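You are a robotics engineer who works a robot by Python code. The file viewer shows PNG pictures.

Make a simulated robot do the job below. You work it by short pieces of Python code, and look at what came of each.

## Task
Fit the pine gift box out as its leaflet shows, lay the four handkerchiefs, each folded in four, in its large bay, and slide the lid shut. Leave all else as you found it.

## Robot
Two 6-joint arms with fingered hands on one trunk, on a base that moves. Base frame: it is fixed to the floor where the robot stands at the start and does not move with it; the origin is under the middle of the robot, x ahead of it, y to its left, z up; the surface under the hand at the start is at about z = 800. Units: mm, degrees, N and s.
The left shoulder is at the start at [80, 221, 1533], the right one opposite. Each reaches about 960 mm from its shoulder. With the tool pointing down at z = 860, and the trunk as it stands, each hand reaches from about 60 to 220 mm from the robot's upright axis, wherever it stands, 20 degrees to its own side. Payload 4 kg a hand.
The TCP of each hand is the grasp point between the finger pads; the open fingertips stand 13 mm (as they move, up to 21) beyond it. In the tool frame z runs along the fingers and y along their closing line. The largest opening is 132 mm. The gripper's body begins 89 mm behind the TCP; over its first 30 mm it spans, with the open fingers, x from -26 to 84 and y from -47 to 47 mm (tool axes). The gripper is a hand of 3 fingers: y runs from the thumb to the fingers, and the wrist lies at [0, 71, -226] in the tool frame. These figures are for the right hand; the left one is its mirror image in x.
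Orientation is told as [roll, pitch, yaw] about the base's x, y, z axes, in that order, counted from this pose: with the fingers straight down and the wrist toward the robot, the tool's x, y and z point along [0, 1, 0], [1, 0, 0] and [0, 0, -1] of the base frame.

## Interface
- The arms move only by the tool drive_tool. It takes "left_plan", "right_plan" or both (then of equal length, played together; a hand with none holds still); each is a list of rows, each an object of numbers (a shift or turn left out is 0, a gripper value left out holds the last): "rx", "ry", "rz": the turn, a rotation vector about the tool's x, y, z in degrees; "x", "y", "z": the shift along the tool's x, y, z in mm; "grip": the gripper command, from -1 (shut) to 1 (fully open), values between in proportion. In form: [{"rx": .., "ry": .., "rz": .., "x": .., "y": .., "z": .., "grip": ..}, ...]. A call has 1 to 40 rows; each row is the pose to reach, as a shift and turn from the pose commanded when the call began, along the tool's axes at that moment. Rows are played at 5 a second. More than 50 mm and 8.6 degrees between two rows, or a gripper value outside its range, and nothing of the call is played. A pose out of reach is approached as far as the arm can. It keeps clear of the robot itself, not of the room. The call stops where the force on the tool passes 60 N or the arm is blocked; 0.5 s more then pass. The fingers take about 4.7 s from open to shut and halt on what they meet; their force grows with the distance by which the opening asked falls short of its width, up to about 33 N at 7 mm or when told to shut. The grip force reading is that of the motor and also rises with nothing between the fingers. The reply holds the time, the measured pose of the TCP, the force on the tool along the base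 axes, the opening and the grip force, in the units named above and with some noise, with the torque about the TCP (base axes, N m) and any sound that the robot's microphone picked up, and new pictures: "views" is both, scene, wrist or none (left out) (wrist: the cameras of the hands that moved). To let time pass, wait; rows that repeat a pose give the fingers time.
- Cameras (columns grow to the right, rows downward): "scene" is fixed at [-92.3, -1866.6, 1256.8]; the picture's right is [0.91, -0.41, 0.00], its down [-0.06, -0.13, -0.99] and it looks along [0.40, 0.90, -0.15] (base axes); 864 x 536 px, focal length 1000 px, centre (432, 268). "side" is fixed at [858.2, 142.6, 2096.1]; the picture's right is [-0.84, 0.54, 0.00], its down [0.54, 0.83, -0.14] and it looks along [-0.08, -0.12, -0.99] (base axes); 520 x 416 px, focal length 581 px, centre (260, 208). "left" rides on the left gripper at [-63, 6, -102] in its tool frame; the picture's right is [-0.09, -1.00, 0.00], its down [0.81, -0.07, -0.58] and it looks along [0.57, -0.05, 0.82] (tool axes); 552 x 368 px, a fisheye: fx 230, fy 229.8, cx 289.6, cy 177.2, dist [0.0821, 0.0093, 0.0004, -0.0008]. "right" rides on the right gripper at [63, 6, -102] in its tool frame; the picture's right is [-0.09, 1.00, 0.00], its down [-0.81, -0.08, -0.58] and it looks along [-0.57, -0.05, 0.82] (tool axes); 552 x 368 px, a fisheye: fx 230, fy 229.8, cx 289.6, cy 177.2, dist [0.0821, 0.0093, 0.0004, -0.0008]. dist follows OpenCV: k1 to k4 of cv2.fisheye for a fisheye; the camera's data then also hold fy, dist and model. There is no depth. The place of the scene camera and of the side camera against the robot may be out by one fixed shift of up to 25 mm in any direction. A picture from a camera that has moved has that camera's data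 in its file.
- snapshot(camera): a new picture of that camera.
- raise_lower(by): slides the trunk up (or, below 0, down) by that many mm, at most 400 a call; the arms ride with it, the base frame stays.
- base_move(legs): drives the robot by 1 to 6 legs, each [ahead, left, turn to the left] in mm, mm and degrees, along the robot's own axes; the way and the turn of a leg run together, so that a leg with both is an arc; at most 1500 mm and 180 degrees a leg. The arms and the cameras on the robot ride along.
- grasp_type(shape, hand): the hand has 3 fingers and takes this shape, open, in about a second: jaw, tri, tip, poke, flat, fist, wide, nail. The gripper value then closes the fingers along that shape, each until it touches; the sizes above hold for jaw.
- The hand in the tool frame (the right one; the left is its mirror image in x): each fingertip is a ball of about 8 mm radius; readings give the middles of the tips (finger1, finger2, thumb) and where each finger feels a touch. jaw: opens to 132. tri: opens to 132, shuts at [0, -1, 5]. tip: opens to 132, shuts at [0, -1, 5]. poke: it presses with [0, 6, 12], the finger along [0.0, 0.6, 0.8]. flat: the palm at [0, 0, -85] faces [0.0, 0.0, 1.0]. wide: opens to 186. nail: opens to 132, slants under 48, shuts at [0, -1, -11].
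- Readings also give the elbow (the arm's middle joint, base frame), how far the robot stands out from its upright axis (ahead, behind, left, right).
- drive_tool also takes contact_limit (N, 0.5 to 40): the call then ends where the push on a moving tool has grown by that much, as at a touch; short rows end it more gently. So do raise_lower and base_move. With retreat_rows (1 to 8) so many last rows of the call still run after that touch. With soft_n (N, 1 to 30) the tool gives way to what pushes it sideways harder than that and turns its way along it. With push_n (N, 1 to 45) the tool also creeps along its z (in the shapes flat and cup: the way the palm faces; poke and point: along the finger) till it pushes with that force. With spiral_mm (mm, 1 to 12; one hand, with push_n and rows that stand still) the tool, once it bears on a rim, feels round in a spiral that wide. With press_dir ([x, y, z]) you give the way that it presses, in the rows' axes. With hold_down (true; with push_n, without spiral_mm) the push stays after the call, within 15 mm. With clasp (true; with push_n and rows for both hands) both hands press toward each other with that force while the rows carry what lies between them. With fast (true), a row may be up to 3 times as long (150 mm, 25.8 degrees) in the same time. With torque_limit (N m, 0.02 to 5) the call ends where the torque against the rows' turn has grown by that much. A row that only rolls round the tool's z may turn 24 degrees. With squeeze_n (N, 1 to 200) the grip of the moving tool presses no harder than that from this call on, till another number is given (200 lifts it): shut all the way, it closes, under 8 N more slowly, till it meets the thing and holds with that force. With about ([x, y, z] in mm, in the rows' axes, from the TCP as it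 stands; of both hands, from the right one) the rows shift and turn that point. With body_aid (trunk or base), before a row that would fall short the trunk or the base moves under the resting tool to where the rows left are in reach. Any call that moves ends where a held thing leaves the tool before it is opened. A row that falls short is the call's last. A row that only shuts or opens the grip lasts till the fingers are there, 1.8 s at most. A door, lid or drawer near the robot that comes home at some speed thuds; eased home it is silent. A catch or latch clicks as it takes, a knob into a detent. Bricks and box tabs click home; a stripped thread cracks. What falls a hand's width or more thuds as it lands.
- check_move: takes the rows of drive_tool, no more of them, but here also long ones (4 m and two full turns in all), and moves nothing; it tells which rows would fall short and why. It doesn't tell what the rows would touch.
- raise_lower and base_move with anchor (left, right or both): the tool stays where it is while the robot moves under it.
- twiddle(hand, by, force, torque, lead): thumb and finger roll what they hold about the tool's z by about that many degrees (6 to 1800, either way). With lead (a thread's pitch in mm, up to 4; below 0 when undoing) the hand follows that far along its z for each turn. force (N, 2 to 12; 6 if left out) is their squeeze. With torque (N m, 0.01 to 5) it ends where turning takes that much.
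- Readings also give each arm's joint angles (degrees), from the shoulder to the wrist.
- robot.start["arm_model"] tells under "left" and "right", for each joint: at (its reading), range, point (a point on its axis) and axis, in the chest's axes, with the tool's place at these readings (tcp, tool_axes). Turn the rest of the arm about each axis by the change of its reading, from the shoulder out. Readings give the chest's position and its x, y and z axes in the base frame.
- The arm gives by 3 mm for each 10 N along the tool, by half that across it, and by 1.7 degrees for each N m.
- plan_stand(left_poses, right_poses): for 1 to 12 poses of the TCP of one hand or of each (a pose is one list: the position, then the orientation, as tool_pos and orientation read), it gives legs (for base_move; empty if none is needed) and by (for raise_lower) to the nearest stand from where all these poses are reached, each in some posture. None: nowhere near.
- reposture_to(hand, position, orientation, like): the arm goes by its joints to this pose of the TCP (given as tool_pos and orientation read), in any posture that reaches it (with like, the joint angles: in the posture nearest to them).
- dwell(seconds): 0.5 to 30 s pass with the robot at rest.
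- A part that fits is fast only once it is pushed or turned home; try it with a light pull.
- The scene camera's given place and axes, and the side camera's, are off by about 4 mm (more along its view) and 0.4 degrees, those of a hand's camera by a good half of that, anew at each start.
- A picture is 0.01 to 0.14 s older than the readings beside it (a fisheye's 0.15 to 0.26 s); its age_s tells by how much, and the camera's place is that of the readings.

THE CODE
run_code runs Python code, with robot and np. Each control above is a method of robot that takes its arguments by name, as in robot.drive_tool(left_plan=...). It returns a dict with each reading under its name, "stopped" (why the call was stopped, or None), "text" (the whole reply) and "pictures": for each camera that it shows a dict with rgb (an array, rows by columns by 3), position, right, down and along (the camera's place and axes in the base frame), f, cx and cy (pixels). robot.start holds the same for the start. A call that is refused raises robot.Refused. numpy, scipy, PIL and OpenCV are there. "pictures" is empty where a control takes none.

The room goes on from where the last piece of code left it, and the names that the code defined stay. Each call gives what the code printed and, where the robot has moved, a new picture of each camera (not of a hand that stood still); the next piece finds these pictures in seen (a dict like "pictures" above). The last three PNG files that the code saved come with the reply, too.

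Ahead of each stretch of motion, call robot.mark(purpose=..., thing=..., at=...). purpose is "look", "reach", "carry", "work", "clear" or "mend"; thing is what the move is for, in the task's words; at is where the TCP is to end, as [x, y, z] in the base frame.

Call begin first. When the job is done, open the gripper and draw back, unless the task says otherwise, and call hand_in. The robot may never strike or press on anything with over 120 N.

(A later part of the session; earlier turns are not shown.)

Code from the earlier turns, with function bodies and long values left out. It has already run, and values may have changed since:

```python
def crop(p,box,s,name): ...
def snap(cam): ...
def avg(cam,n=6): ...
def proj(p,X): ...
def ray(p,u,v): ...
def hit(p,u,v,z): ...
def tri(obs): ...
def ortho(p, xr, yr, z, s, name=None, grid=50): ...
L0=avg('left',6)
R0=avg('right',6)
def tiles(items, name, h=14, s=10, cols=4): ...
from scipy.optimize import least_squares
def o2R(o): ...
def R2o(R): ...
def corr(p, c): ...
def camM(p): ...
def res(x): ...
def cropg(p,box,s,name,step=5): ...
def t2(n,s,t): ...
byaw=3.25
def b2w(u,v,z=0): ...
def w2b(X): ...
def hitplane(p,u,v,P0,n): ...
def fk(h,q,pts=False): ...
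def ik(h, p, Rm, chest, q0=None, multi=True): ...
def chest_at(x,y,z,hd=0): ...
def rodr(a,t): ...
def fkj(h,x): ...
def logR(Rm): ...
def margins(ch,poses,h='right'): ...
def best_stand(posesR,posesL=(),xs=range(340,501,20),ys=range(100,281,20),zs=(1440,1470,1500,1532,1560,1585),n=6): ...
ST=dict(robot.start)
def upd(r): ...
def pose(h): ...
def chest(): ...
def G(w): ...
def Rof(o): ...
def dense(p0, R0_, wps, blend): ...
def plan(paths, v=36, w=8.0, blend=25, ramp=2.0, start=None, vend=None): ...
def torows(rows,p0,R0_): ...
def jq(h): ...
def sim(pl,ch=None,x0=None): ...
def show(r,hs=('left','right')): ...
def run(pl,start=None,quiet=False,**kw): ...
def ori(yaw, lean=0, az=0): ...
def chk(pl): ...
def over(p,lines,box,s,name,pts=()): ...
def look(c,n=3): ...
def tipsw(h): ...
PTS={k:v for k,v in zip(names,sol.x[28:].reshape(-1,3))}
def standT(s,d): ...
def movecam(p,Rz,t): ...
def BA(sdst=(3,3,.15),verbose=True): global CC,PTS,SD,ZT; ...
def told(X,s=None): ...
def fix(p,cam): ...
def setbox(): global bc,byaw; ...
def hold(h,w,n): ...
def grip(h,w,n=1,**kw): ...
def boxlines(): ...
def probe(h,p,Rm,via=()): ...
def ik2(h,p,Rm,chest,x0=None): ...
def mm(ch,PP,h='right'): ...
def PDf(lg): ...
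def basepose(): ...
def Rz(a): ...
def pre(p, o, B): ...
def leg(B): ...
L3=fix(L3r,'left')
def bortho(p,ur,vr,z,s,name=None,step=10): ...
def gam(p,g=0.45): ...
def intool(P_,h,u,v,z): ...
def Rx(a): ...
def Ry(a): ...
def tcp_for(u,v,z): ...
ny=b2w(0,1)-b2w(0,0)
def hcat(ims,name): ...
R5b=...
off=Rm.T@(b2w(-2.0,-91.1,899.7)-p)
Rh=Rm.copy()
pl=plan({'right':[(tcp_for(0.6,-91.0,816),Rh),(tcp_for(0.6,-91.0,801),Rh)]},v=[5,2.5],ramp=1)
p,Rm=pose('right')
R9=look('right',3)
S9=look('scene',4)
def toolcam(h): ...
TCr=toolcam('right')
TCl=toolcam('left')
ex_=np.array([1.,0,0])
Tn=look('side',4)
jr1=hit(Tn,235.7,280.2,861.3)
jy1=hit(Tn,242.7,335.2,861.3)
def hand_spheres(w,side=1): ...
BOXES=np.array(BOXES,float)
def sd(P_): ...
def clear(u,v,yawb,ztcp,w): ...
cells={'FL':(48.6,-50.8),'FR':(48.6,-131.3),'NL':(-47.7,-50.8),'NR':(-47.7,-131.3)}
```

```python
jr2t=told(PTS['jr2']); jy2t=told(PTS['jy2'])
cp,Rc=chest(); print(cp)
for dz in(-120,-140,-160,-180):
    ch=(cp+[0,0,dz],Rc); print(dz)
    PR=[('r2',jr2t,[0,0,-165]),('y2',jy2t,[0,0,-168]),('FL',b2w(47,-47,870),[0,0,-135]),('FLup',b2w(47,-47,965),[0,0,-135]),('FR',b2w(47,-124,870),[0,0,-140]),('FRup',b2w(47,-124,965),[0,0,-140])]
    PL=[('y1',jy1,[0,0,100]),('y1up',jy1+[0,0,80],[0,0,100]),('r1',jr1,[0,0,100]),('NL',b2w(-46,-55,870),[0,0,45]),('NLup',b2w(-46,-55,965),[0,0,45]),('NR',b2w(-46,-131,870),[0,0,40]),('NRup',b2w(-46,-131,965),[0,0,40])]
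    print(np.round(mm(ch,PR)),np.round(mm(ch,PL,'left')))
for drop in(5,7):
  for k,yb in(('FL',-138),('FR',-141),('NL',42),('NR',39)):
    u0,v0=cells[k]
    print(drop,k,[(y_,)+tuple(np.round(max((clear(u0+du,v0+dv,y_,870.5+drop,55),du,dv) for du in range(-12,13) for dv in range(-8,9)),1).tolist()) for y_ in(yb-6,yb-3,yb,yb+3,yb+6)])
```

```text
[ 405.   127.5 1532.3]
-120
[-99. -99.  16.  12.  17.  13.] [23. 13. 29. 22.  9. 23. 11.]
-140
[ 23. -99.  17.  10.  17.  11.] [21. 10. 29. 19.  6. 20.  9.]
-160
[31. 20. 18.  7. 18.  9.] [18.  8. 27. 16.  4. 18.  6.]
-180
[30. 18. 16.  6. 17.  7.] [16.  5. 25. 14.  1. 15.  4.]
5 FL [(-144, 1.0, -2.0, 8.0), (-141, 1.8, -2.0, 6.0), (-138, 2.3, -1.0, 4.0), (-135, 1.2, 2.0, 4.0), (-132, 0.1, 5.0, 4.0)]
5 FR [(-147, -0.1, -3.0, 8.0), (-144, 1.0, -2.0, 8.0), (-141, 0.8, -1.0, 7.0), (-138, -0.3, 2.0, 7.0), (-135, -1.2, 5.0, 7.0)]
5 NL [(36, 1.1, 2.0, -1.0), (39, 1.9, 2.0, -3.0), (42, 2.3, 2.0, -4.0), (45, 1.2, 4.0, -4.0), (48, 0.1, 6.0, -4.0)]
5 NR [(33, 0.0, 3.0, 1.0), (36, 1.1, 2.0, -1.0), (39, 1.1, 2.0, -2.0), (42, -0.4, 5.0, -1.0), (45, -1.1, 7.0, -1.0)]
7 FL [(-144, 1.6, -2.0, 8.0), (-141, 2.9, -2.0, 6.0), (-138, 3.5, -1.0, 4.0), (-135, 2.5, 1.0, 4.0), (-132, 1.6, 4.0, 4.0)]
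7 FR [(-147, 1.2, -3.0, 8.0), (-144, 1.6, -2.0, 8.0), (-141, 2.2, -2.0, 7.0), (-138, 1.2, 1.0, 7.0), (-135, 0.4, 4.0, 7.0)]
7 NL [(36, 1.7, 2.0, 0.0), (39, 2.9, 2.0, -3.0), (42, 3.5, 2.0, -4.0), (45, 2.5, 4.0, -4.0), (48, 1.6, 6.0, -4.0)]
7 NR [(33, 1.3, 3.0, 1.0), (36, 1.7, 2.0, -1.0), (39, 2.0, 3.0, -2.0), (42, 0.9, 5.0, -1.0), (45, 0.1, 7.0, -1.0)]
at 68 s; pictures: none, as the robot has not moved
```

```python
p,Rm=pose('right'); pL,RL=pose('left')
robot.mark(purpose='clear',thing='white divider',at=[p[0],p[1],920])
grip('right',18,1)
robot.mark(purpose='reach',thing='jars',at=[float(jr2t[0]),float(jr2t[1]),861])
pl=plan({'right':[((p[0],p[1],915),Rm,18),((880,-185,985),ori(-135),74),((jr2t[0],jr2t[1],1065),ori(-165),74)],
         'left':[(pL+[-4,-5,6],RL,74),((950,235,1010),ori(100),74),((jy1[0],jy1[1],1065),ori(102),74)]},v=[28,44,44],blend=[22,50])
if chk(pl):
    run(pl)
    r=upd(robot.raise_lower(by=-155)); show(r); print(ST['chest position'])
    Ra=look('right'); La=look('left')
    def circ(c,r=26.5): return [[c+np.array([r*np.cos(t),r*np.sin(t),0]) for t in np.linspace(0,2*np.pi,25)]]
    over(Ra,circ(jr2t)+circ(jy2t),(180,40,400,260),4,'a.png'); over(La,circ(jy1)+circ(jr1),(200,40,500,260),4,'b.png')
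```

```text
t 69.0 stopped: None
  right [670.8, -94.2, 853.5] [0.0, -5.4, -86.7] F [-0.2, -0.5, 0.4] T [0.06, -0.02, -0.01] w 18.2 gf 0.1
   | left_mean force: [-0.02, 0.37, -0.11]
   | right_mean force: [0.04, -0.74, 1.08]
   | right joints allow a turn about the tool's z of: [80.0, -50.0]
right 16 rows; margins [13, 13, 13, 15, 16, 19, 21, 25, 29, 31, 34, 37, 34, 31, 28, 28] end [  2.  48.  46.  23. -60. 142.] max dj 10
left 16 rows; margins [14, 14, 14, 14, 15, 15, 15, 16, 16, 16, 15, 15, 15, 14, 14, 14] end [  6.   2. 116.  37. -99. 124.] max dj 3
every row is in reach
t 72.8 stopped: None
  right [1105.2, -277.4, 1066.1] [-0.2, -0.1, -165.0] F [0.4, 0.0, -0.7] T [0.0, 0.06, -0.01] w 74.2 gf 0.0
  left [916.4, 192.8, 1064.7] [0.1, 0.0, 102.1] F [0.4, 0.3, -0.1] T [-0.02, 0.06, -0.02] w 73.3 gf 0.1
   | left joints allow a turn about the tool's z of: [20.0, -50.0]
   | right joints allow a turn about the tool's z of: [20.0, -40.0]
t 75.1 stopped: None
  left [917.2, 193.1, 911.0] [0.0, 0.0, 102.1] F [0.1, 0.2, 0.0] T [-0.02, 0.02, 0.01] w 73.3 gf 0.0
  right [1105.5, -277.2, 912.0] [-0.1, 0.1, -165.0] F [0.2, -0.8, -0.9] T [0.13, 0.0, 0.04] w 74.2 gf 0.1
[406.8, 126.4, 1377.4]
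at 75 s; pictures: scene, right, left, side, a.png, b.png
```

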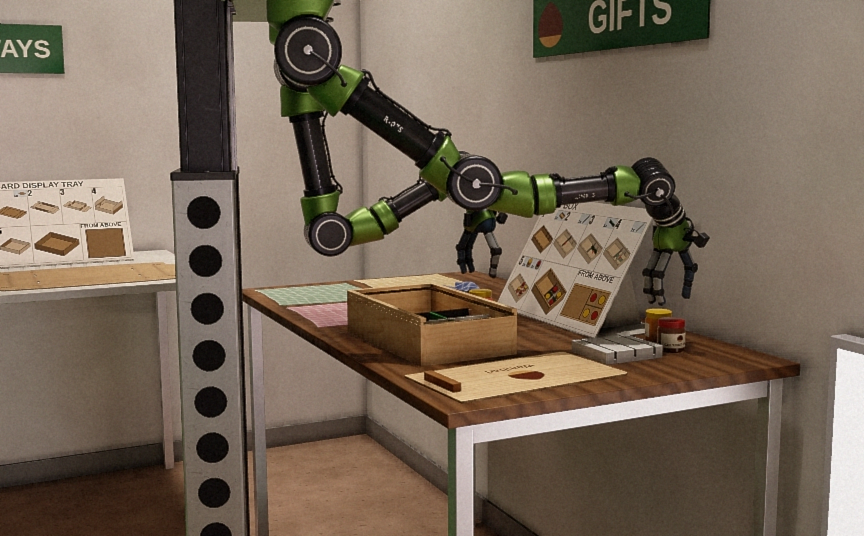

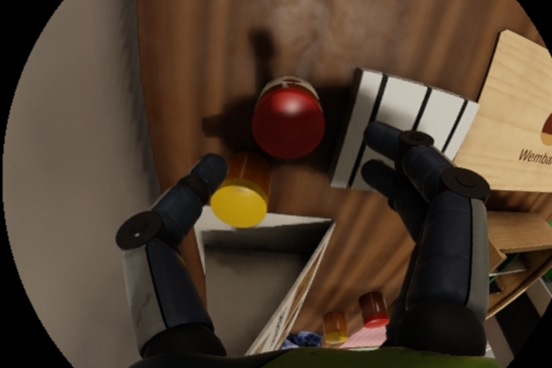

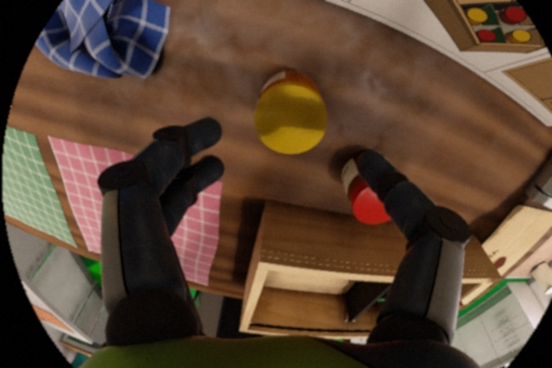

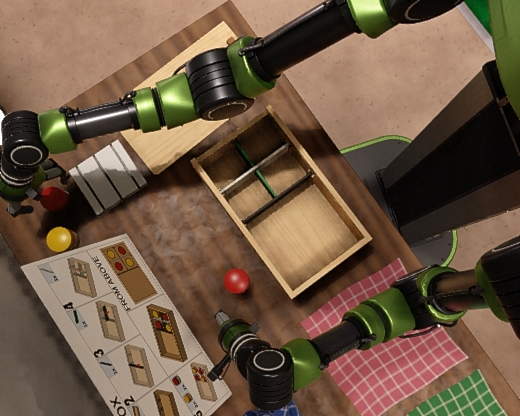

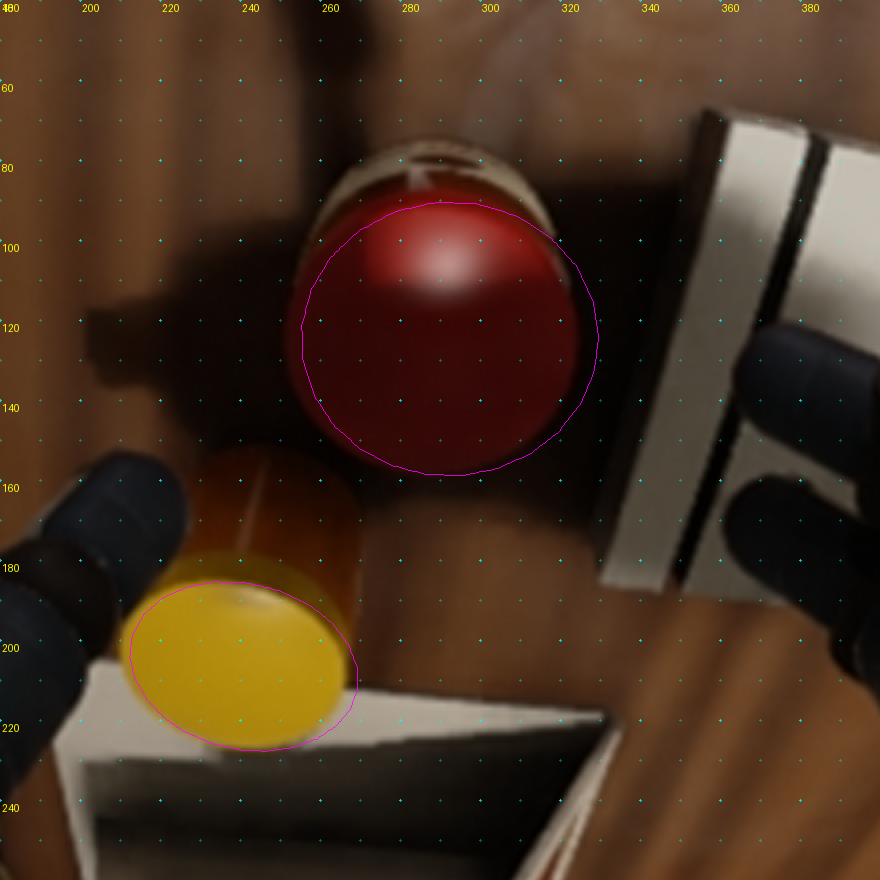

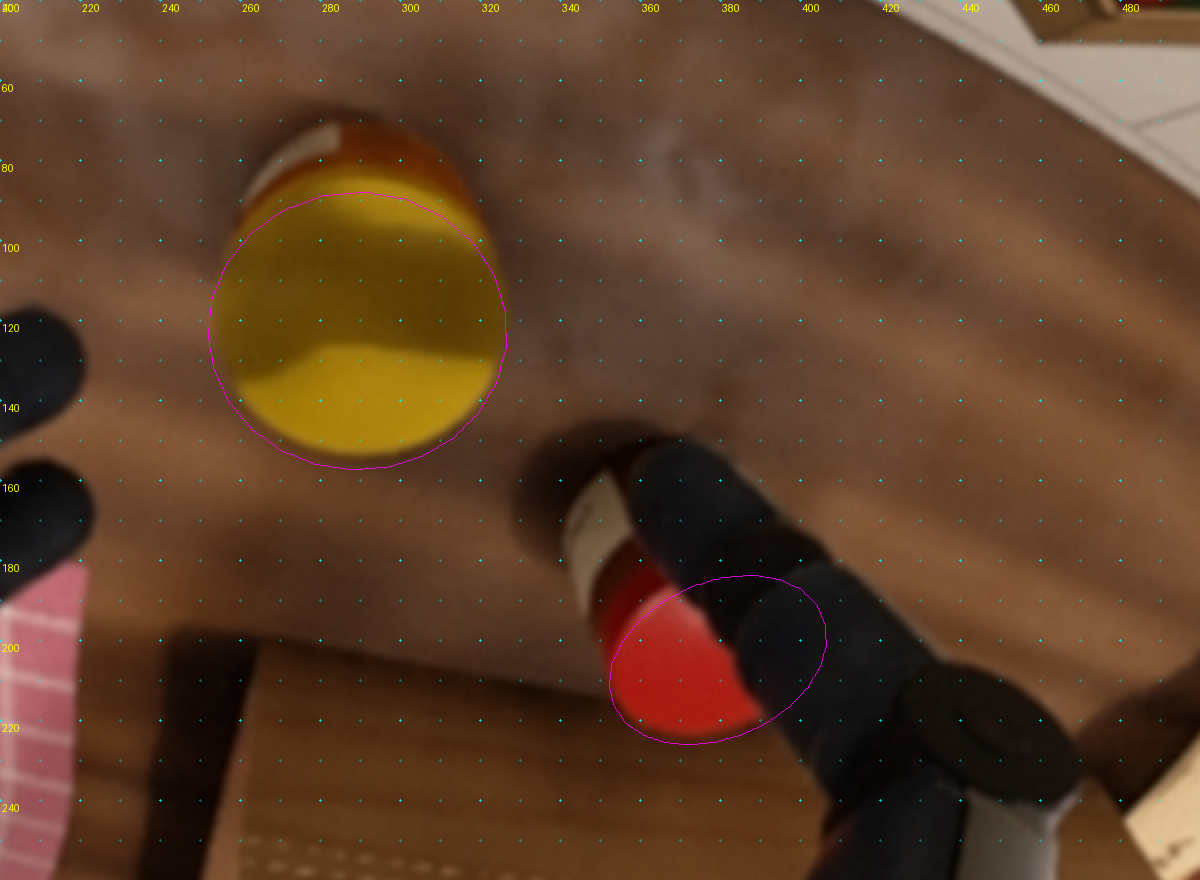

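```python
def fitcirc(P_,pts,z):
    X=np.array([hit(P_,u,v,z) for u,v in pts]); r=least_squares(lambda c:np.hypot(X[:,0]-c[0],X[:,1]-c[1])-c[2],[*X[:,:2].mean(0),26]); return np.array([r.x[0],r.x[1],z]),r.x[2]
cR,rr=fitcirc(Ra,[(251.5,124),(324.5,124),(288,90.5),(288,157.6)],861.3); cL,rl=fitcirc(La,[(254,120),(326,120),(290,84.5),(290,153.6)],861.3)
cY2,r2=fitcirc(Ra,[(210,202),(266.5,206),(234,185),(242,227)],861.3)
print(cR,rr,cL,rl,cY2,r2)
dR=cR-jr2t; dL=cL-jy1
RR=ori(-165); RLf=ori(102)
tR=cR+RR@[0,1.5,0]; tL=cL+RLf@[0,1.5,0]; tR[2]=tL[2]=860.8
pl=plan({'right':[(tR+[0,0,22],RR,66),(tR,RR,66)],'left':[(tL+[0,0,22],RLf,66),(tL,RLf,66)]},v=[18,12],blend=8)
run(pl)
r=upd(robot.drive_tool(right_plan=[{'grip':-1}],left_plan=[{'grip':-1}],squeeze_n=14)); show(r)
print(ST['right_fingertips'],ST['left_fingertips'])
```

```text
[1109.   -276.73  861.3 ] 25.855127655500734 [920.06 193.75 861.3 ] 25.636418907616463 [1140.84 -191.74  861.3 ] 26.203360415224918
t 77.5 stopped: None
  right [1106.3, -276.5, 859.8] [0.5, -0.1, -165.0] F [0.9, 0.2, -0.4] T [-0.03, 0.13, 0.0] w 65.6 gf 0.1
  left [919.3, 195.2, 859.7] [0.1, 0.0, 102.1] F [0.2, 0.1, 0.0] T [-0.01, 0.04, 0.01] w 65.3 gf 0.1
   | left joints allow a turn about the tool's z of: [30.0, -50.0]
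   | right joints allow a turn about the tool's z of: [20.0, -20.0]
t 79.9 stopped: None
  left [919.4, 195.0, 859.4] [0.1, 0.0, 102.1] F [0.1, -0.4, 0.5] T [0.01, 0.02, 0.01] w 45.1 gf 14.1
  right [1107.4, -276.9, 860.6] [0.5, -0.1, -165.0] F [0.3, -0.3, -0.8] T [0.05, 0.03, 0.02] w 44.8 gf 13.8
   | left_mean force: [0.02, -0.18, 0.26]
   | left_touch: [[-9.9, 22.6, 5.2], [9.8, 23.7, 5.1], [-0.5, -25.7, 4.1]]
   | right_mean force: [1.17, -0.14, -0.45]
   | right_touch: [[10.6, 21.9, 4.4], [-10.4, 23.0, 4.8], [0.4, -25.6, 3.7]]
   | left joints allow a turn about the tool's z of: [30.0, -50.0]
   | right joints allow a turn about the tool's z of: [20.0, -20.0]
[[12.8, 28.1, 5.4], [-11.5, 28.1, 5.4], [0.4, -32.7, 3.2]] [[-11.9, 28.7, 4.7], [11.9, 28.6, 5.0], [0.2, -32.7, 2.2]]
at 80 s; pictures: scene, right, left, side
```

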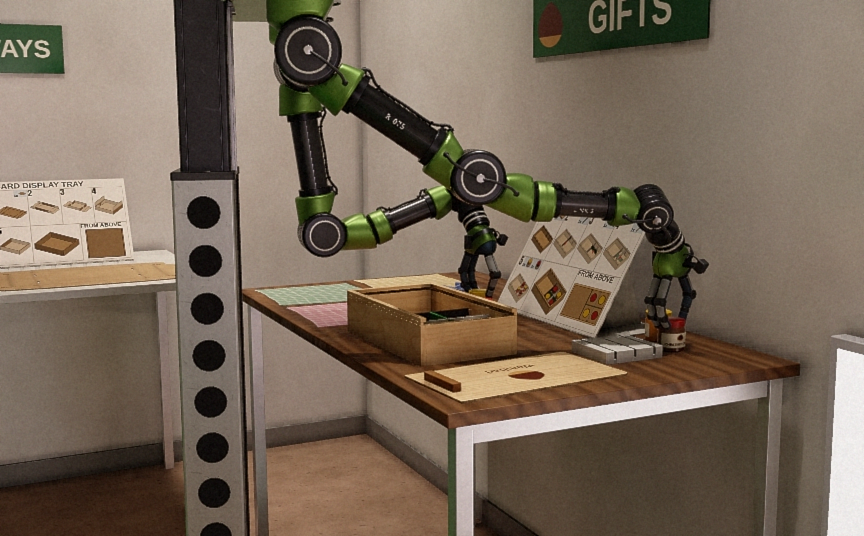

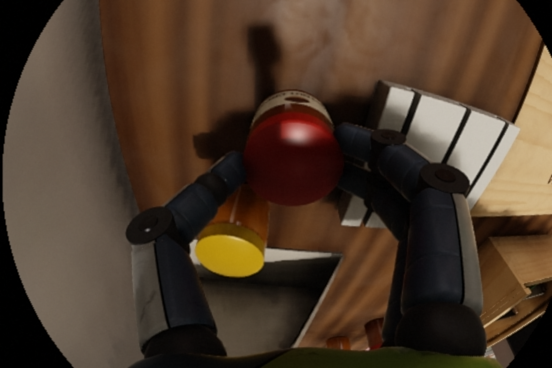

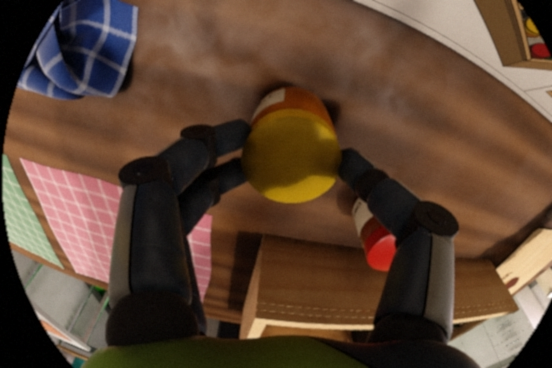

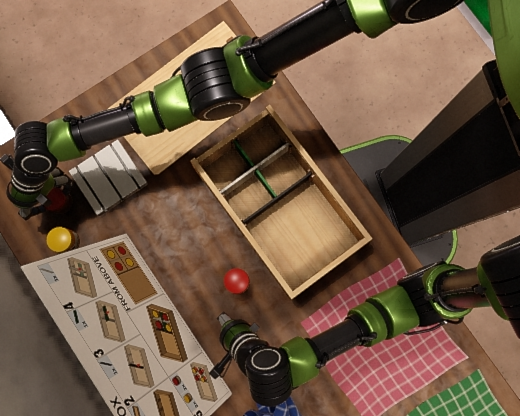

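```python
for k,yb in(('FL',-138),('FR',-141),('NL',42),('NR',39)):
    u0,v0=cells[k]
    print(k,[(y_,)+tuple(np.round(max((clear(u0+du,v0+dv,y_,870,50),du,dv) for du in range(-12,13) for dv in range(-8,9)),1).tolist()) for y_ in(yb-6,yb-3,yb,yb+3,yb+6)])
p,Rm=pose('right')
Rc_=ori(byaw-139); tg=b2w(48.6-1.5,-50.8+3.5,897)+[1.5,0,0]
robot.mark(purpose='carry',thing='red jar',at=[float(tg[0]),float(tg[1]),870])
pl=plan({'right':[(p+[-3,0,55],Rm),((1030,-240,955),Rm),((tg[0]+70,tg[1]-35,968),ori(-142)),((tg[0],tg[1],966),Rc_),(tg,Rc_)]},v=[22,36,42,30,18],blend=[25,50,40,14])
if chk(pl):
    run(pl)
    Ra=look('right'); Ta=look('side')
    def celllines():
        return boxlines()+[[b2w(-93,-10.4,866),b2w(93,-10.4,866)],[b2w(-93,-91.2,866),b2w(93,-91.2,866)],[b2w(0.5,-13,866),b2w(0.5,-169,866)]]
    over(gam(Ra,.7),celllines(),(100,0,500,300),3.4,'a.png')
```

```text
FL [(-144, 0.1, -2.0, 8.0), (-141, 1.4, -2.0, 6.0), (-138, 2.0, -1.0, 4.0), (-135, 0.8, 2.0, 4.0), (-132, -0.2, 4.0, 4.0)]
FR [(-147, -0.5, -3.0, 8.0), (-144, 0.1, -2.0, 8.0), (-141, 0.4, -1.0, 7.0), (-138, -0.9, 2.0, 6.0), (-135, -2.0, 5.0, 6.0)]
NL [(36, 0.2, 2.0, 0.0), (39, 1.5, 2.0, -3.0), (42, 2.0, 2.0, -4.0), (45, 0.8, 4.0, -4.0), (48, -0.2, 6.0, -4.0)]
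NR [(33, -0.4, 3.0, 1.0), (36, 0.2, 2.0, -1.0), (39, 0.7, 2.0, -2.0), (42, -0.8, 5.0, -1.0), (45, -1.5, 7.0, -1.0)]
right 20 rows; margins [32, 30, 28, 25, 21, 19, 19, 20, 20, 21, 19, 17, 16, 12, 9, 10, 12, 14, 15, 16] end [-17. -13. 129.  26. -85. 143.] max dj 13
every row is in reach
t 85.0 stopped: None
  right [747.5, -46.5, 897.9] [0.0, 0.1, -135.7] F [0.1, 0.4, -2.4] T [-0.07, 0.02, 0.02] w 44.8 gf 14.0
   | left_touch: [[-10.1, 22.9, 4.9], [9.8, 22.9, 4.7], [-0.7, -26.0, 4.3]]
   | right_touch: [[9.8, 22.3, 4.8], [-10.0, 22.8, 4.9], [0.1, -25.8, 3.6]]
   | right joints allow a turn about the tool's z of: [20.0, -50.0]
at 85 s; pictures: scene, right, side, a.png
```

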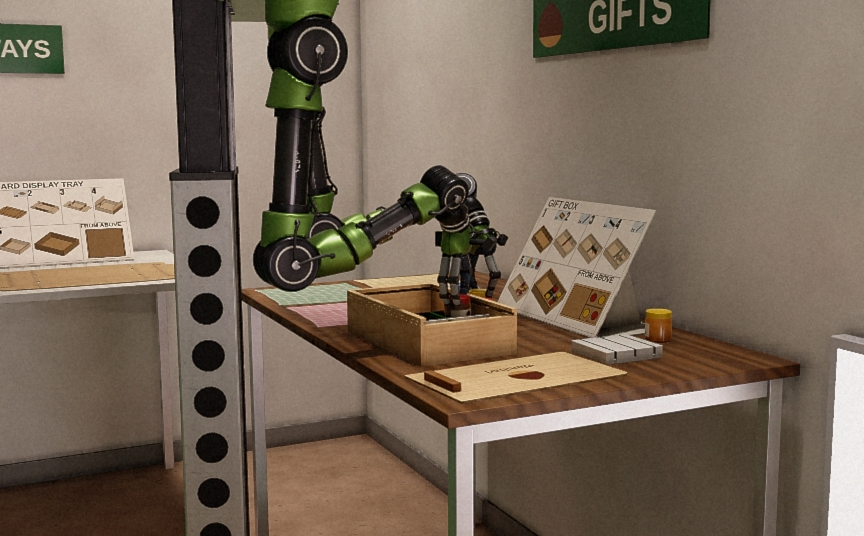

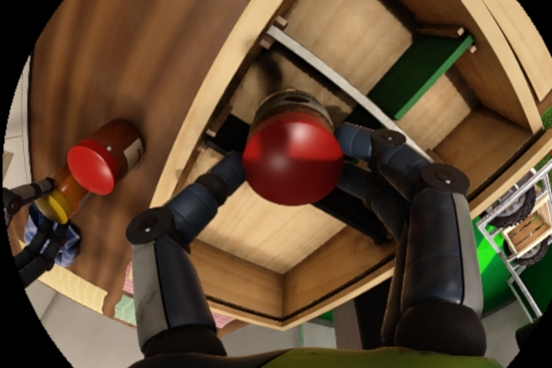

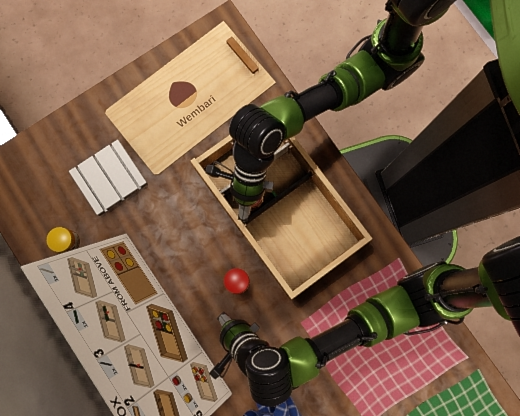

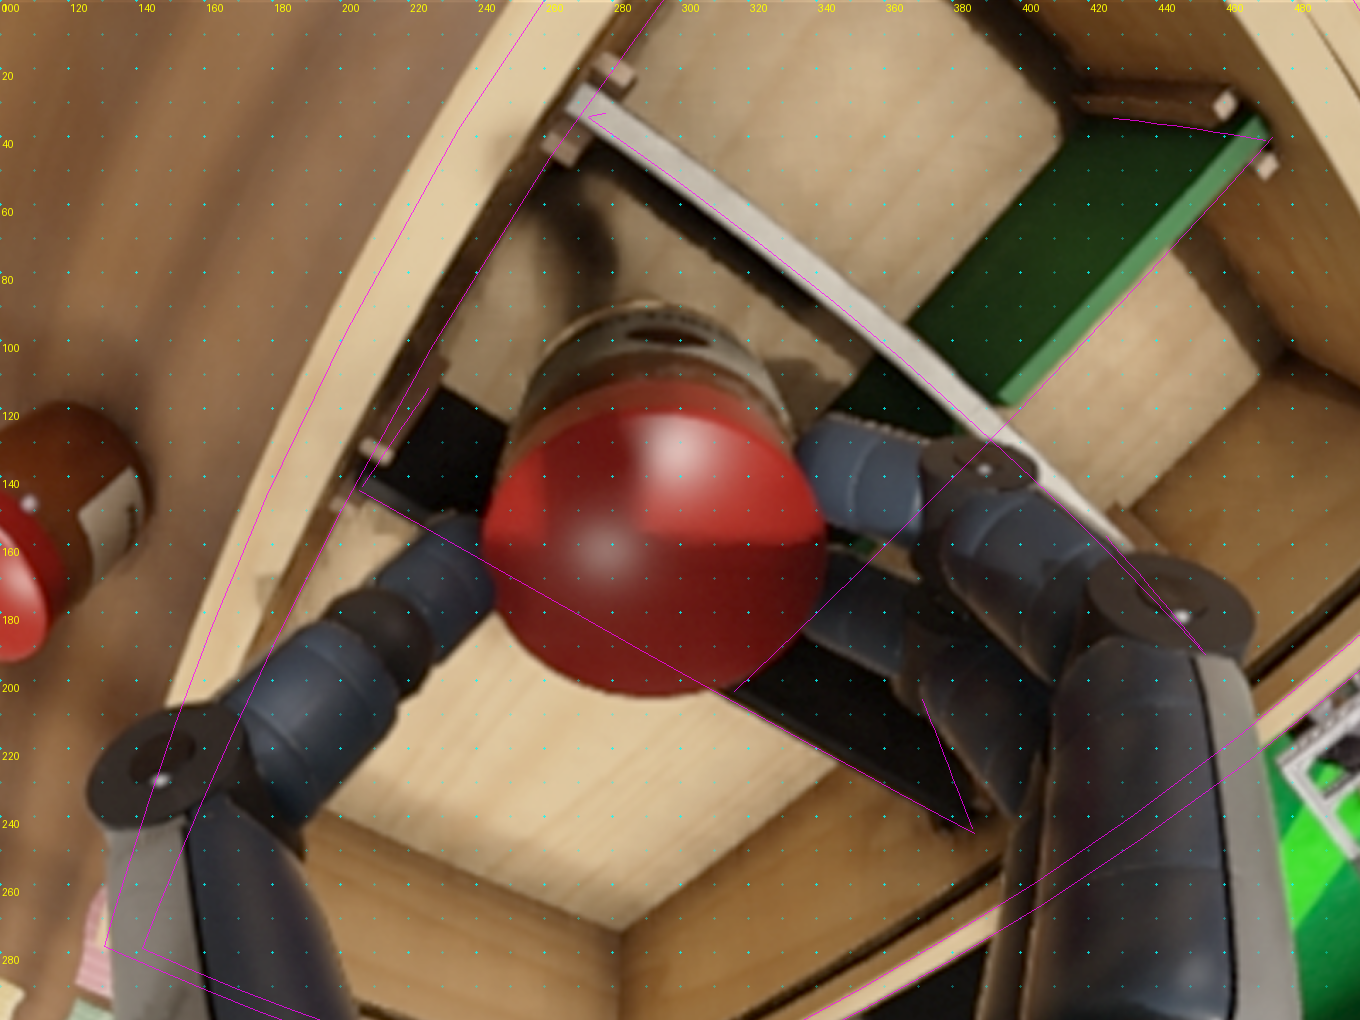

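```python
print('white',w2b(hit(Ra,275,30,866)),w2b(hit(Ra,360,94,866)),'green',w2b(hit(Ra,398,114,866)),w2b(hit(Ra,468,39,866)),'black',w2b(hit(Ra,222,151,866)),'wall in',w2b(hit(Ra,220,100,890.6)))
DU,DV=2.6,-0.8
tg=b2w(48.6-1.2+DU,-50.8+3.8+DV,864)
pl=plan({'right':[(tg+[0,0,26],Rc_),(tg,Rc_)]},v=[5,3.5],ramp=1,blend=0); r=run(pl,contact_limit=4.5)
print(w2b(pose('right')[0]))
```

```text
white [ 93.52 -93.77 866.  ] [ 33.37 -94.51 866.  ] green [   4.91 -101.19  866.  ] [   4.58 -165.99  866.  ] black [ 81.34 -12.21 866.  ] wall in [ 96.51 -53.06 890.6 ]
t 87.9 stopped: stopped in row 11 (right hand): the force on the tool changed by as much as was asked; the commanded pose now lies on the row's line, as far along as the tool got
  right [749.8, -46.4, 867.6] [0.1, 0.1, -135.7] F [0.4, 0.3, -0.2] T [0.01, 0.03, 0.01] w 45.1 gf 14.0
   | left_touch: [[-9.6, 23.0, 4.5], [9.9, 23.1, 4.7], [0.6, -25.9, 4.1]]
   | right_touch: [[10.3, 22.6, 4.0], [-9.8, 22.9, 5.0], [0.4, -26.6, 3.7]]
   | right joints allow a turn about the tool's z of: [20.0, -50.0]
   | stopped in row 11 (right hand): the force on the tool changed by as much as was asked; the commanded pose now lies on the row's line, as far along as the tool got
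[ 50.23 -47.49 867.6 ]
at 88 s; pictures: scene, right, side
```

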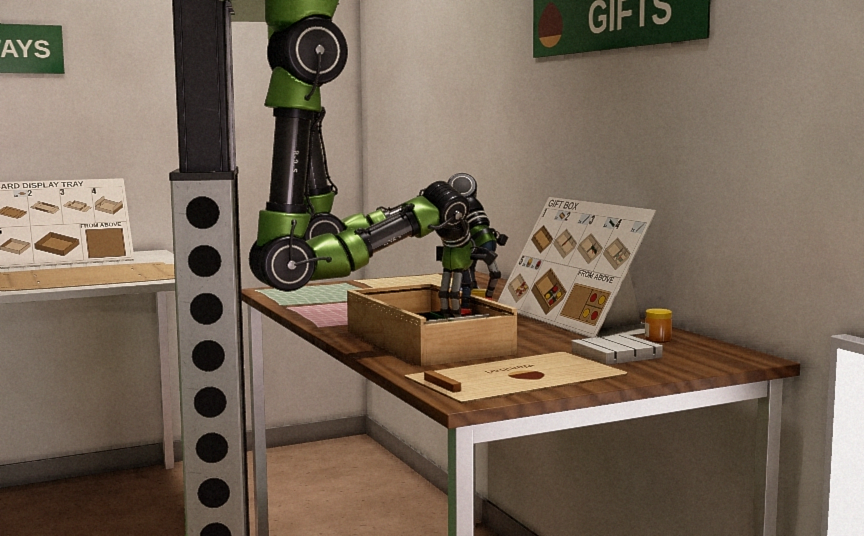

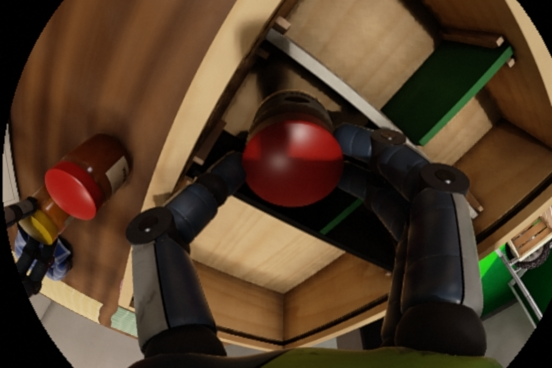

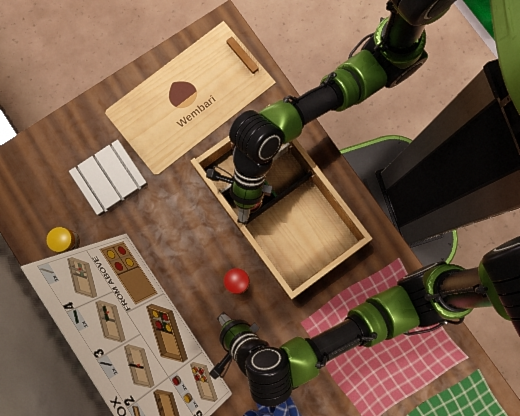

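```python
p,Rm=pose('right')
robot.mark(purpose='clear',thing='red jar',at=[p[0],p[1],915])
grip('right',52,1)
RR=ori(-170); tR=cY2+RR@[0,1.5,0]; tR[2]=860.5
robot.mark(purpose='reach',thing='yellow jar',at=list(tR))
pl=plan({'right':[(p+[0,0,24],Rm,52),(p+[6,-3,60],Rm,66),((1000,-195,930),ori(-160),66),(tR+[0,0,45],RR,66),(tR,RR,66)]},v=[14,28,44,36,14],blend=[0,16,50,18])
if chk(pl):
    run(pl)
    Ra=look('right'); over(Ra,circ(cY2),(200,80,400,240),4,'a.png'); bortho(look('side'),(-110,110),(-185,30),868,4,'b.png')
```

```text
t 89.2 stopped: None
  right [749.7, -46.0, 867.0] [0.1, 0.1, -135.7] F [0.3, -0.1, -0.2] T [0.03, 0.04, 0.02] w 51.8 gf 0.1
   | left_mean force: [-0.07, -0.13, 0.34]
   | left_touch: [[-9.7, 23.1, 5.4], [10.6, 23.3, 5.0], [-0.3, -25.9, 4.2]]
   | right_mean force: [0.16, -0.21, -0.08]
   | right joints allow a turn about the tool's z of: [20.0, -50.0]
right 19 rows; margins [18, 18, 16, 14, 18, 23, 24, 23, 22, 21, 20, 18, 16, 15, 14, 16, 17, 17, 14] end [ -6.  57.  18.  19. -39. 150.] max dj 16
every row is in reach
t 94.3 stopped: None
  right [1139.2, -191.8, 858.8] [-0.2, -0.3, -169.9] F [0.2, -0.4, 0.4] T [0.06, 0.03, 0.01] w 65.3 gf 0.0
   | left_touch: [[-9.5, 23.4, 5.0], [10.2, 22.8, 4.9], [0.2, -25.3, 4.2]]
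   | right joints allow a turn about the tool's z of: [10.0, -10.0]
at 94 s; pictures: scene, right, side, a.png, b.png
```

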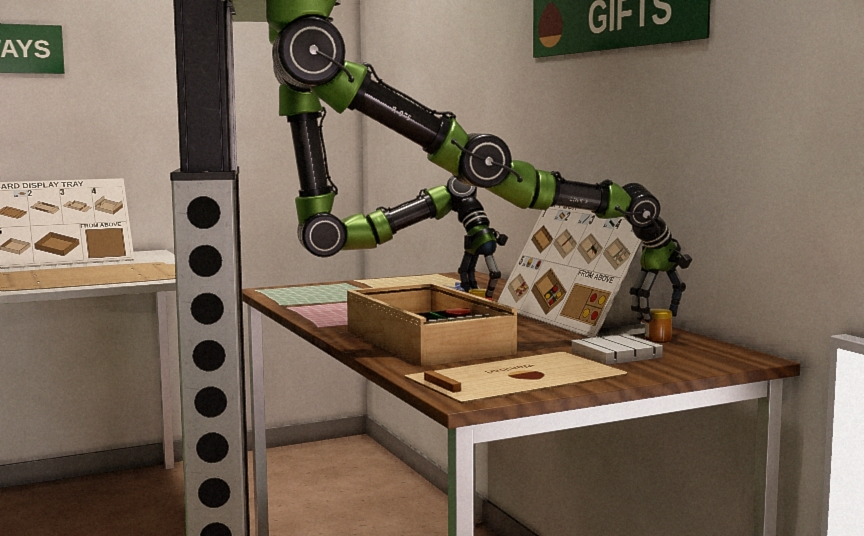

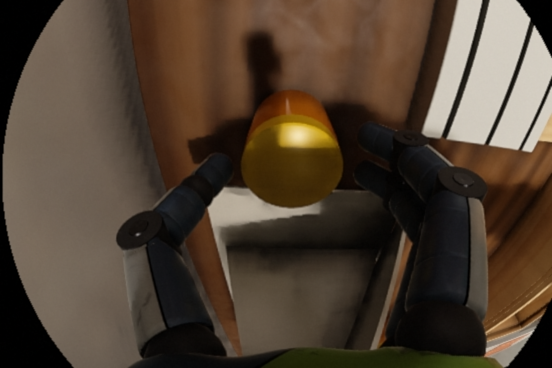

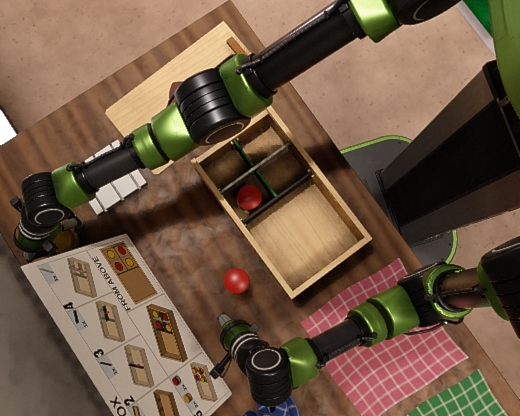

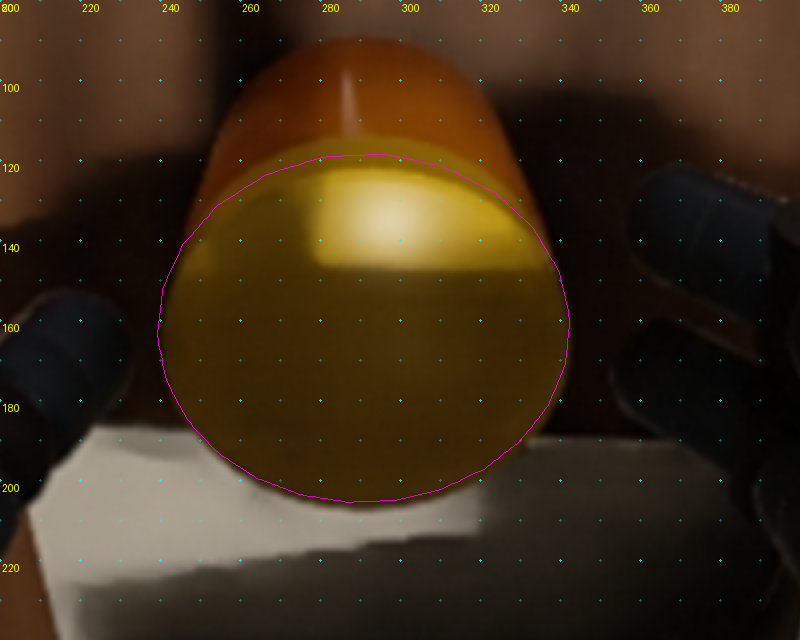

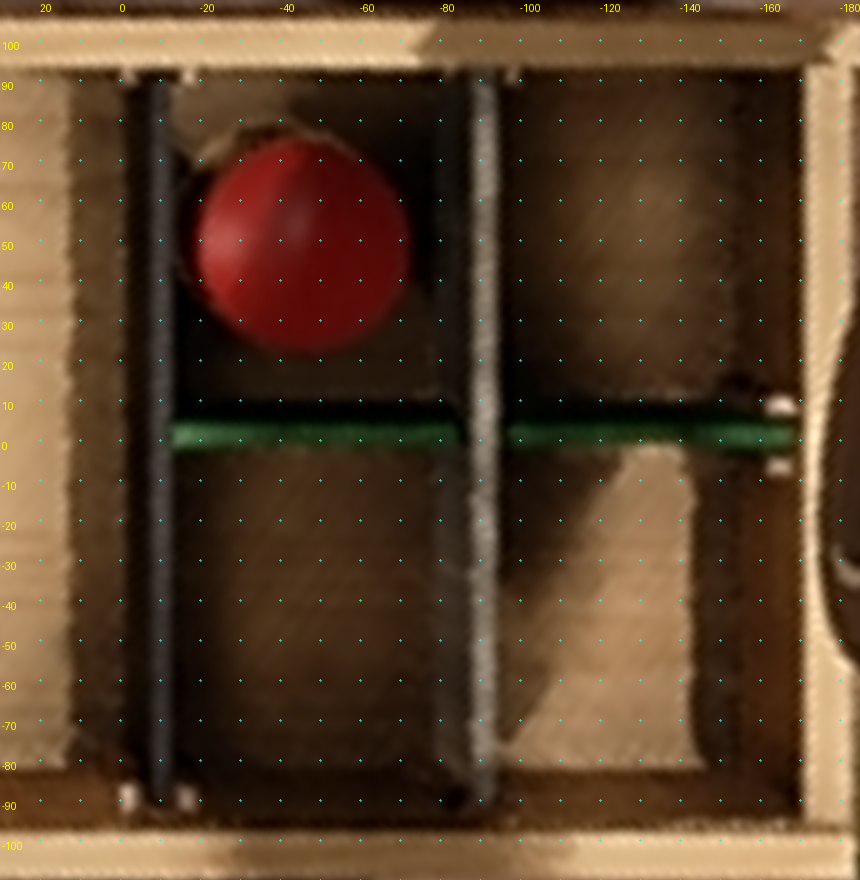

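```python
r=upd(robot.drive_tool(right_plan=[{'x':-1.0,'z':-1.5,'grip':G(60)},{'x':-1.0,'z':-1.5,'grip':-1}],squeeze_n=14)); show(r,['right'])
p,Rm=pose('right')
Rc_=ori(byaw-141); tg=b2w(48.6-1.2+DU,-131.3+6.3+DV,893)
robot.mark(purpose='carry',thing='yellow jar',at=[float(tg[0]),float(tg[1]),868])
pl=plan({'right':[(p+[-4,-3,45],Rm),((1040,-205,945),Rm),((tg[0]+90,tg[1]-25,968),ori(-145)),((tg[0],tg[1],966),Rc_),(tg,Rc_)]},v=[20,36,42,30,18],blend=[22,50,40,14])
if chk(pl) and ST['right_grip_width']>40:
    run(pl)
    pl=plan({'right':[(tg-[0,0,30],Rc_)]},v=3.5,ramp=1); r=run(pl,contact_limit=4.5); print(w2b(pose('right')[0]))
```

```text
t 96.0 stopped: None
  right [1139.0, -191.0, 860.6] [-0.2, -0.2, -169.9] F [0.9, -0.3, -0.2] T [0.07, 0.02, 0.01] w 44.2 gf 14.0
   | left_touch: [[-10.4, 23.3, 4.9], [9.9, 22.7, 5.0], [0.5, -26.2, 4.5]]
   | right_touch: [[10.2, 22.9, 6.1], [-8.3, 23.6, 5.2], [0.2, -25.6, 4.3]]
   | right joints allow a turn about the tool's z of: [10.0, -10.0]
right 19 rows; margins [18, 16, 14, 12, 11, 10, 14, 18, 21, 19, 15, 13, 12, 10, 12, 14, 16, 17, 18] end [ -2. -11. 127.  32. -91. 132.] max dj 15
every row is in reach
t 101.1 stopped: None
  right [754.2, -124.4, 892.6] [0.2, 0.0, -137.8] F [0.2, -0.9, -2.1] T [0.15, 0.03, 0.03] w 43.8 gf 13.9
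   | left_touch: [[-10.4, 23.3, 4.4], [9.8, 22.6, 5.1], [-0.5, -26.1, 4.4]]
   | right_touch: [[9.7, 21.4, 6.2], [-9.4, 22.0, 6.1], [0.2, -25.8, 4.4]]
   | right joints allow a turn about the tool's z of: [30.0, -40.0]
t 103.7 stopped: stopped in row 10 (right hand): the force on the tool changed by as much as was asked; the commanded pose now lies on the row's line, as far along as the tool got
  right [754.6, -124.0, 868.8] [0.2, -0.1, -137.8] F [0.8, 1.4, -0.2] T [-0.04, 0.1, -0.01] w 43.8 gf 14.1
   | left_touch: [[-9.9, 23.5, 5.5], [9.7, 23.5, 5.1], [0.2, -26.2, 4.0]]
   | right_touch: [[10.7, 21.9, 5.6], [-10.0, 22.3, 6.0], [-0.2, -26.0, 3.7]]
   | right joints allow a turn about the tool's z of: [40.0, -40.0]
   | stopped in row 10 (right hand): the force on the tool changed by as much as was asked; the commanded pose now lies on the row's line, as far along as the tool got
[  50.53 -125.24  868.8 ]
at 104 s; pictures: scene, right, side
```

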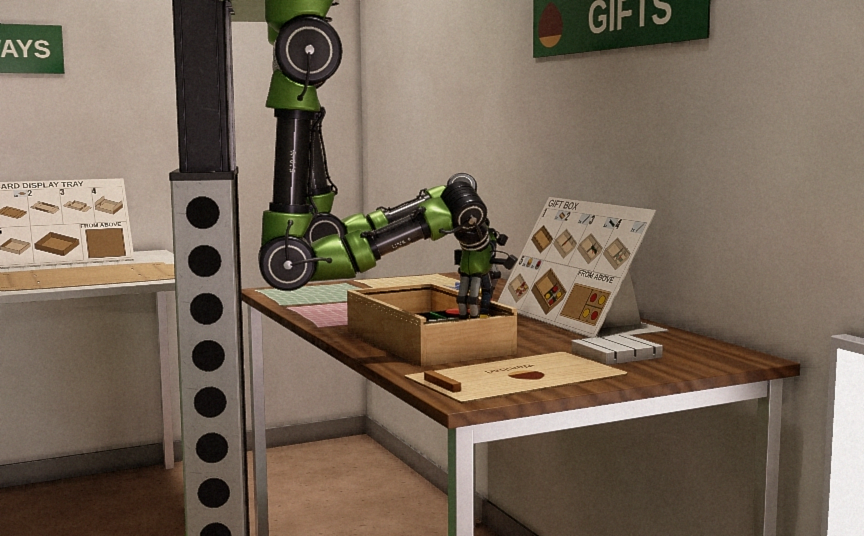

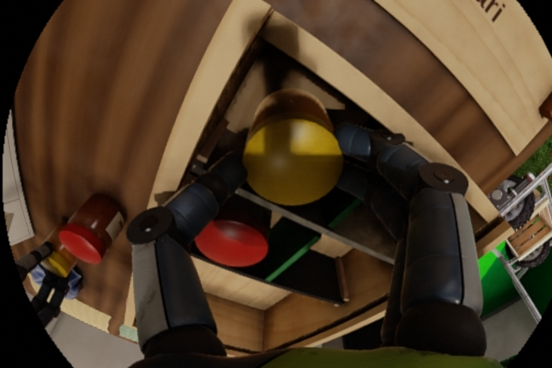

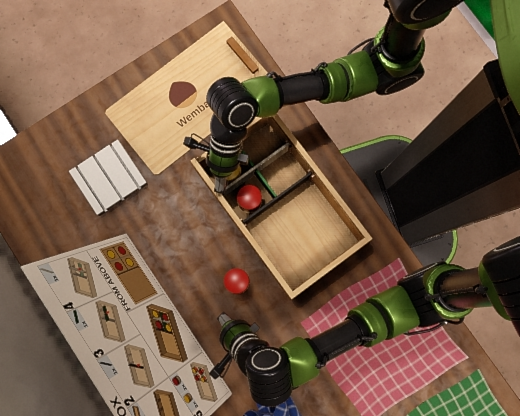

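```python
p,Rm=pose('right'); pL,RL=pose('left')
robot.mark(purpose='clear',thing='yellow jar',at=[760,-400,930])
d=Rm.T@(ny*1.0+[0,0,0.5]); r=upd(robot.drive_tool(right_plan=[{'x':d[0],'y':d[1],'z':d[2],'grip':G(50)}]*2)); show(r,['right'])
p,Rm=pose('right')
RcL=ori(byaw+42); tgL=b2w(-47.7+2+2,-50.8-4,897)
robot.mark(purpose='carry',thing='yellow jar',at=[float(tgL[0]),float(tgL[1]),868])
pl=plan({'right':[(p+[0,0,26],Rm,50),(p+[0,-8,62],Rm,50),((760,-300,932),ori(-135),50),((760,-385,930),ori(-135),50),((760,-400,930),ori(-135),50)],
 'left':[(pL+[0,0,30],RL),(pL+[-15,-10,95],RL),((tgL[0]+70,tgL[1]+65,966),ori(62)),((tgL[0],tgL[1],965),RcL),(tgL,RcL)]},v=[14,28,42,30,18],blend=[0,20,40,14])
if chk(pl):
    run(pl)
    La=look('left'); over(gam(La,.7),celllines(),(80,0,480,300),3.4,'a.png')
```

```text
t 104.6 stopped: None
  right [754.6, -123.4, 869.3] [0.2, -0.1, -137.8] F [0.5, 1.3, -0.4] T [-0.02, 0.09, 0.01] w 48.6 gf 0.1
   | left_touch: [[-10.2, 22.9, 5.2], [10.2, 23.0, 4.9], [-0.5, -26.3, 3.5]]
   | right_touch: [[17.8, 49.0, -8.2], -, [6.4, -54.6, -22.5]]
   | right joints allow a turn about the tool's z of: [30.0, -40.0]
right 20 rows; margins [19, 19, 18, 17, 15, 14, 12, 10, 8, 5, 3, 2, 1, 0, -1, -1, -1, -1, -1, -1] end [  35.   15.  104.   45. -114.  106.] max dj 5
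left 20 rows; margins [20, 18, 17, 14, 11, 8, 6, 6, 5, 5, 5, 5, 5, 5, 5, 7, 9, 11, 13, 14] end [-47.   2. 115.  38. -99. 120.] max dj 6
every row is in reach
t 109.5 stopped: None
  right [760.4, -401.1, 927.3] [-0.6, 0.1, -134.7] F [0.1, 0.2, -1.1] T [-0.01, 0.0, 0.0] w 50.2 gf 0.0
  left [656.6, -60.3, 896.9] [0.0, -0.1, 45.3] F [0.2, 0.2, -1.8] T [-0.02, 0.03, 0.0] w 43.5 gf 13.6
   | left_touch: [[-9.7, 22.9, 5.7], [10.5, 22.2, 5.7], [0.0, -25.2, 4.5]]
   | left joints allow a turn about the tool's z of: [20.0, -50.0]
   | right joints allow a turn about the tool's z of: [70.0, 0.0]
at 110 s; pictures: scene, right, left, side, a.png
```

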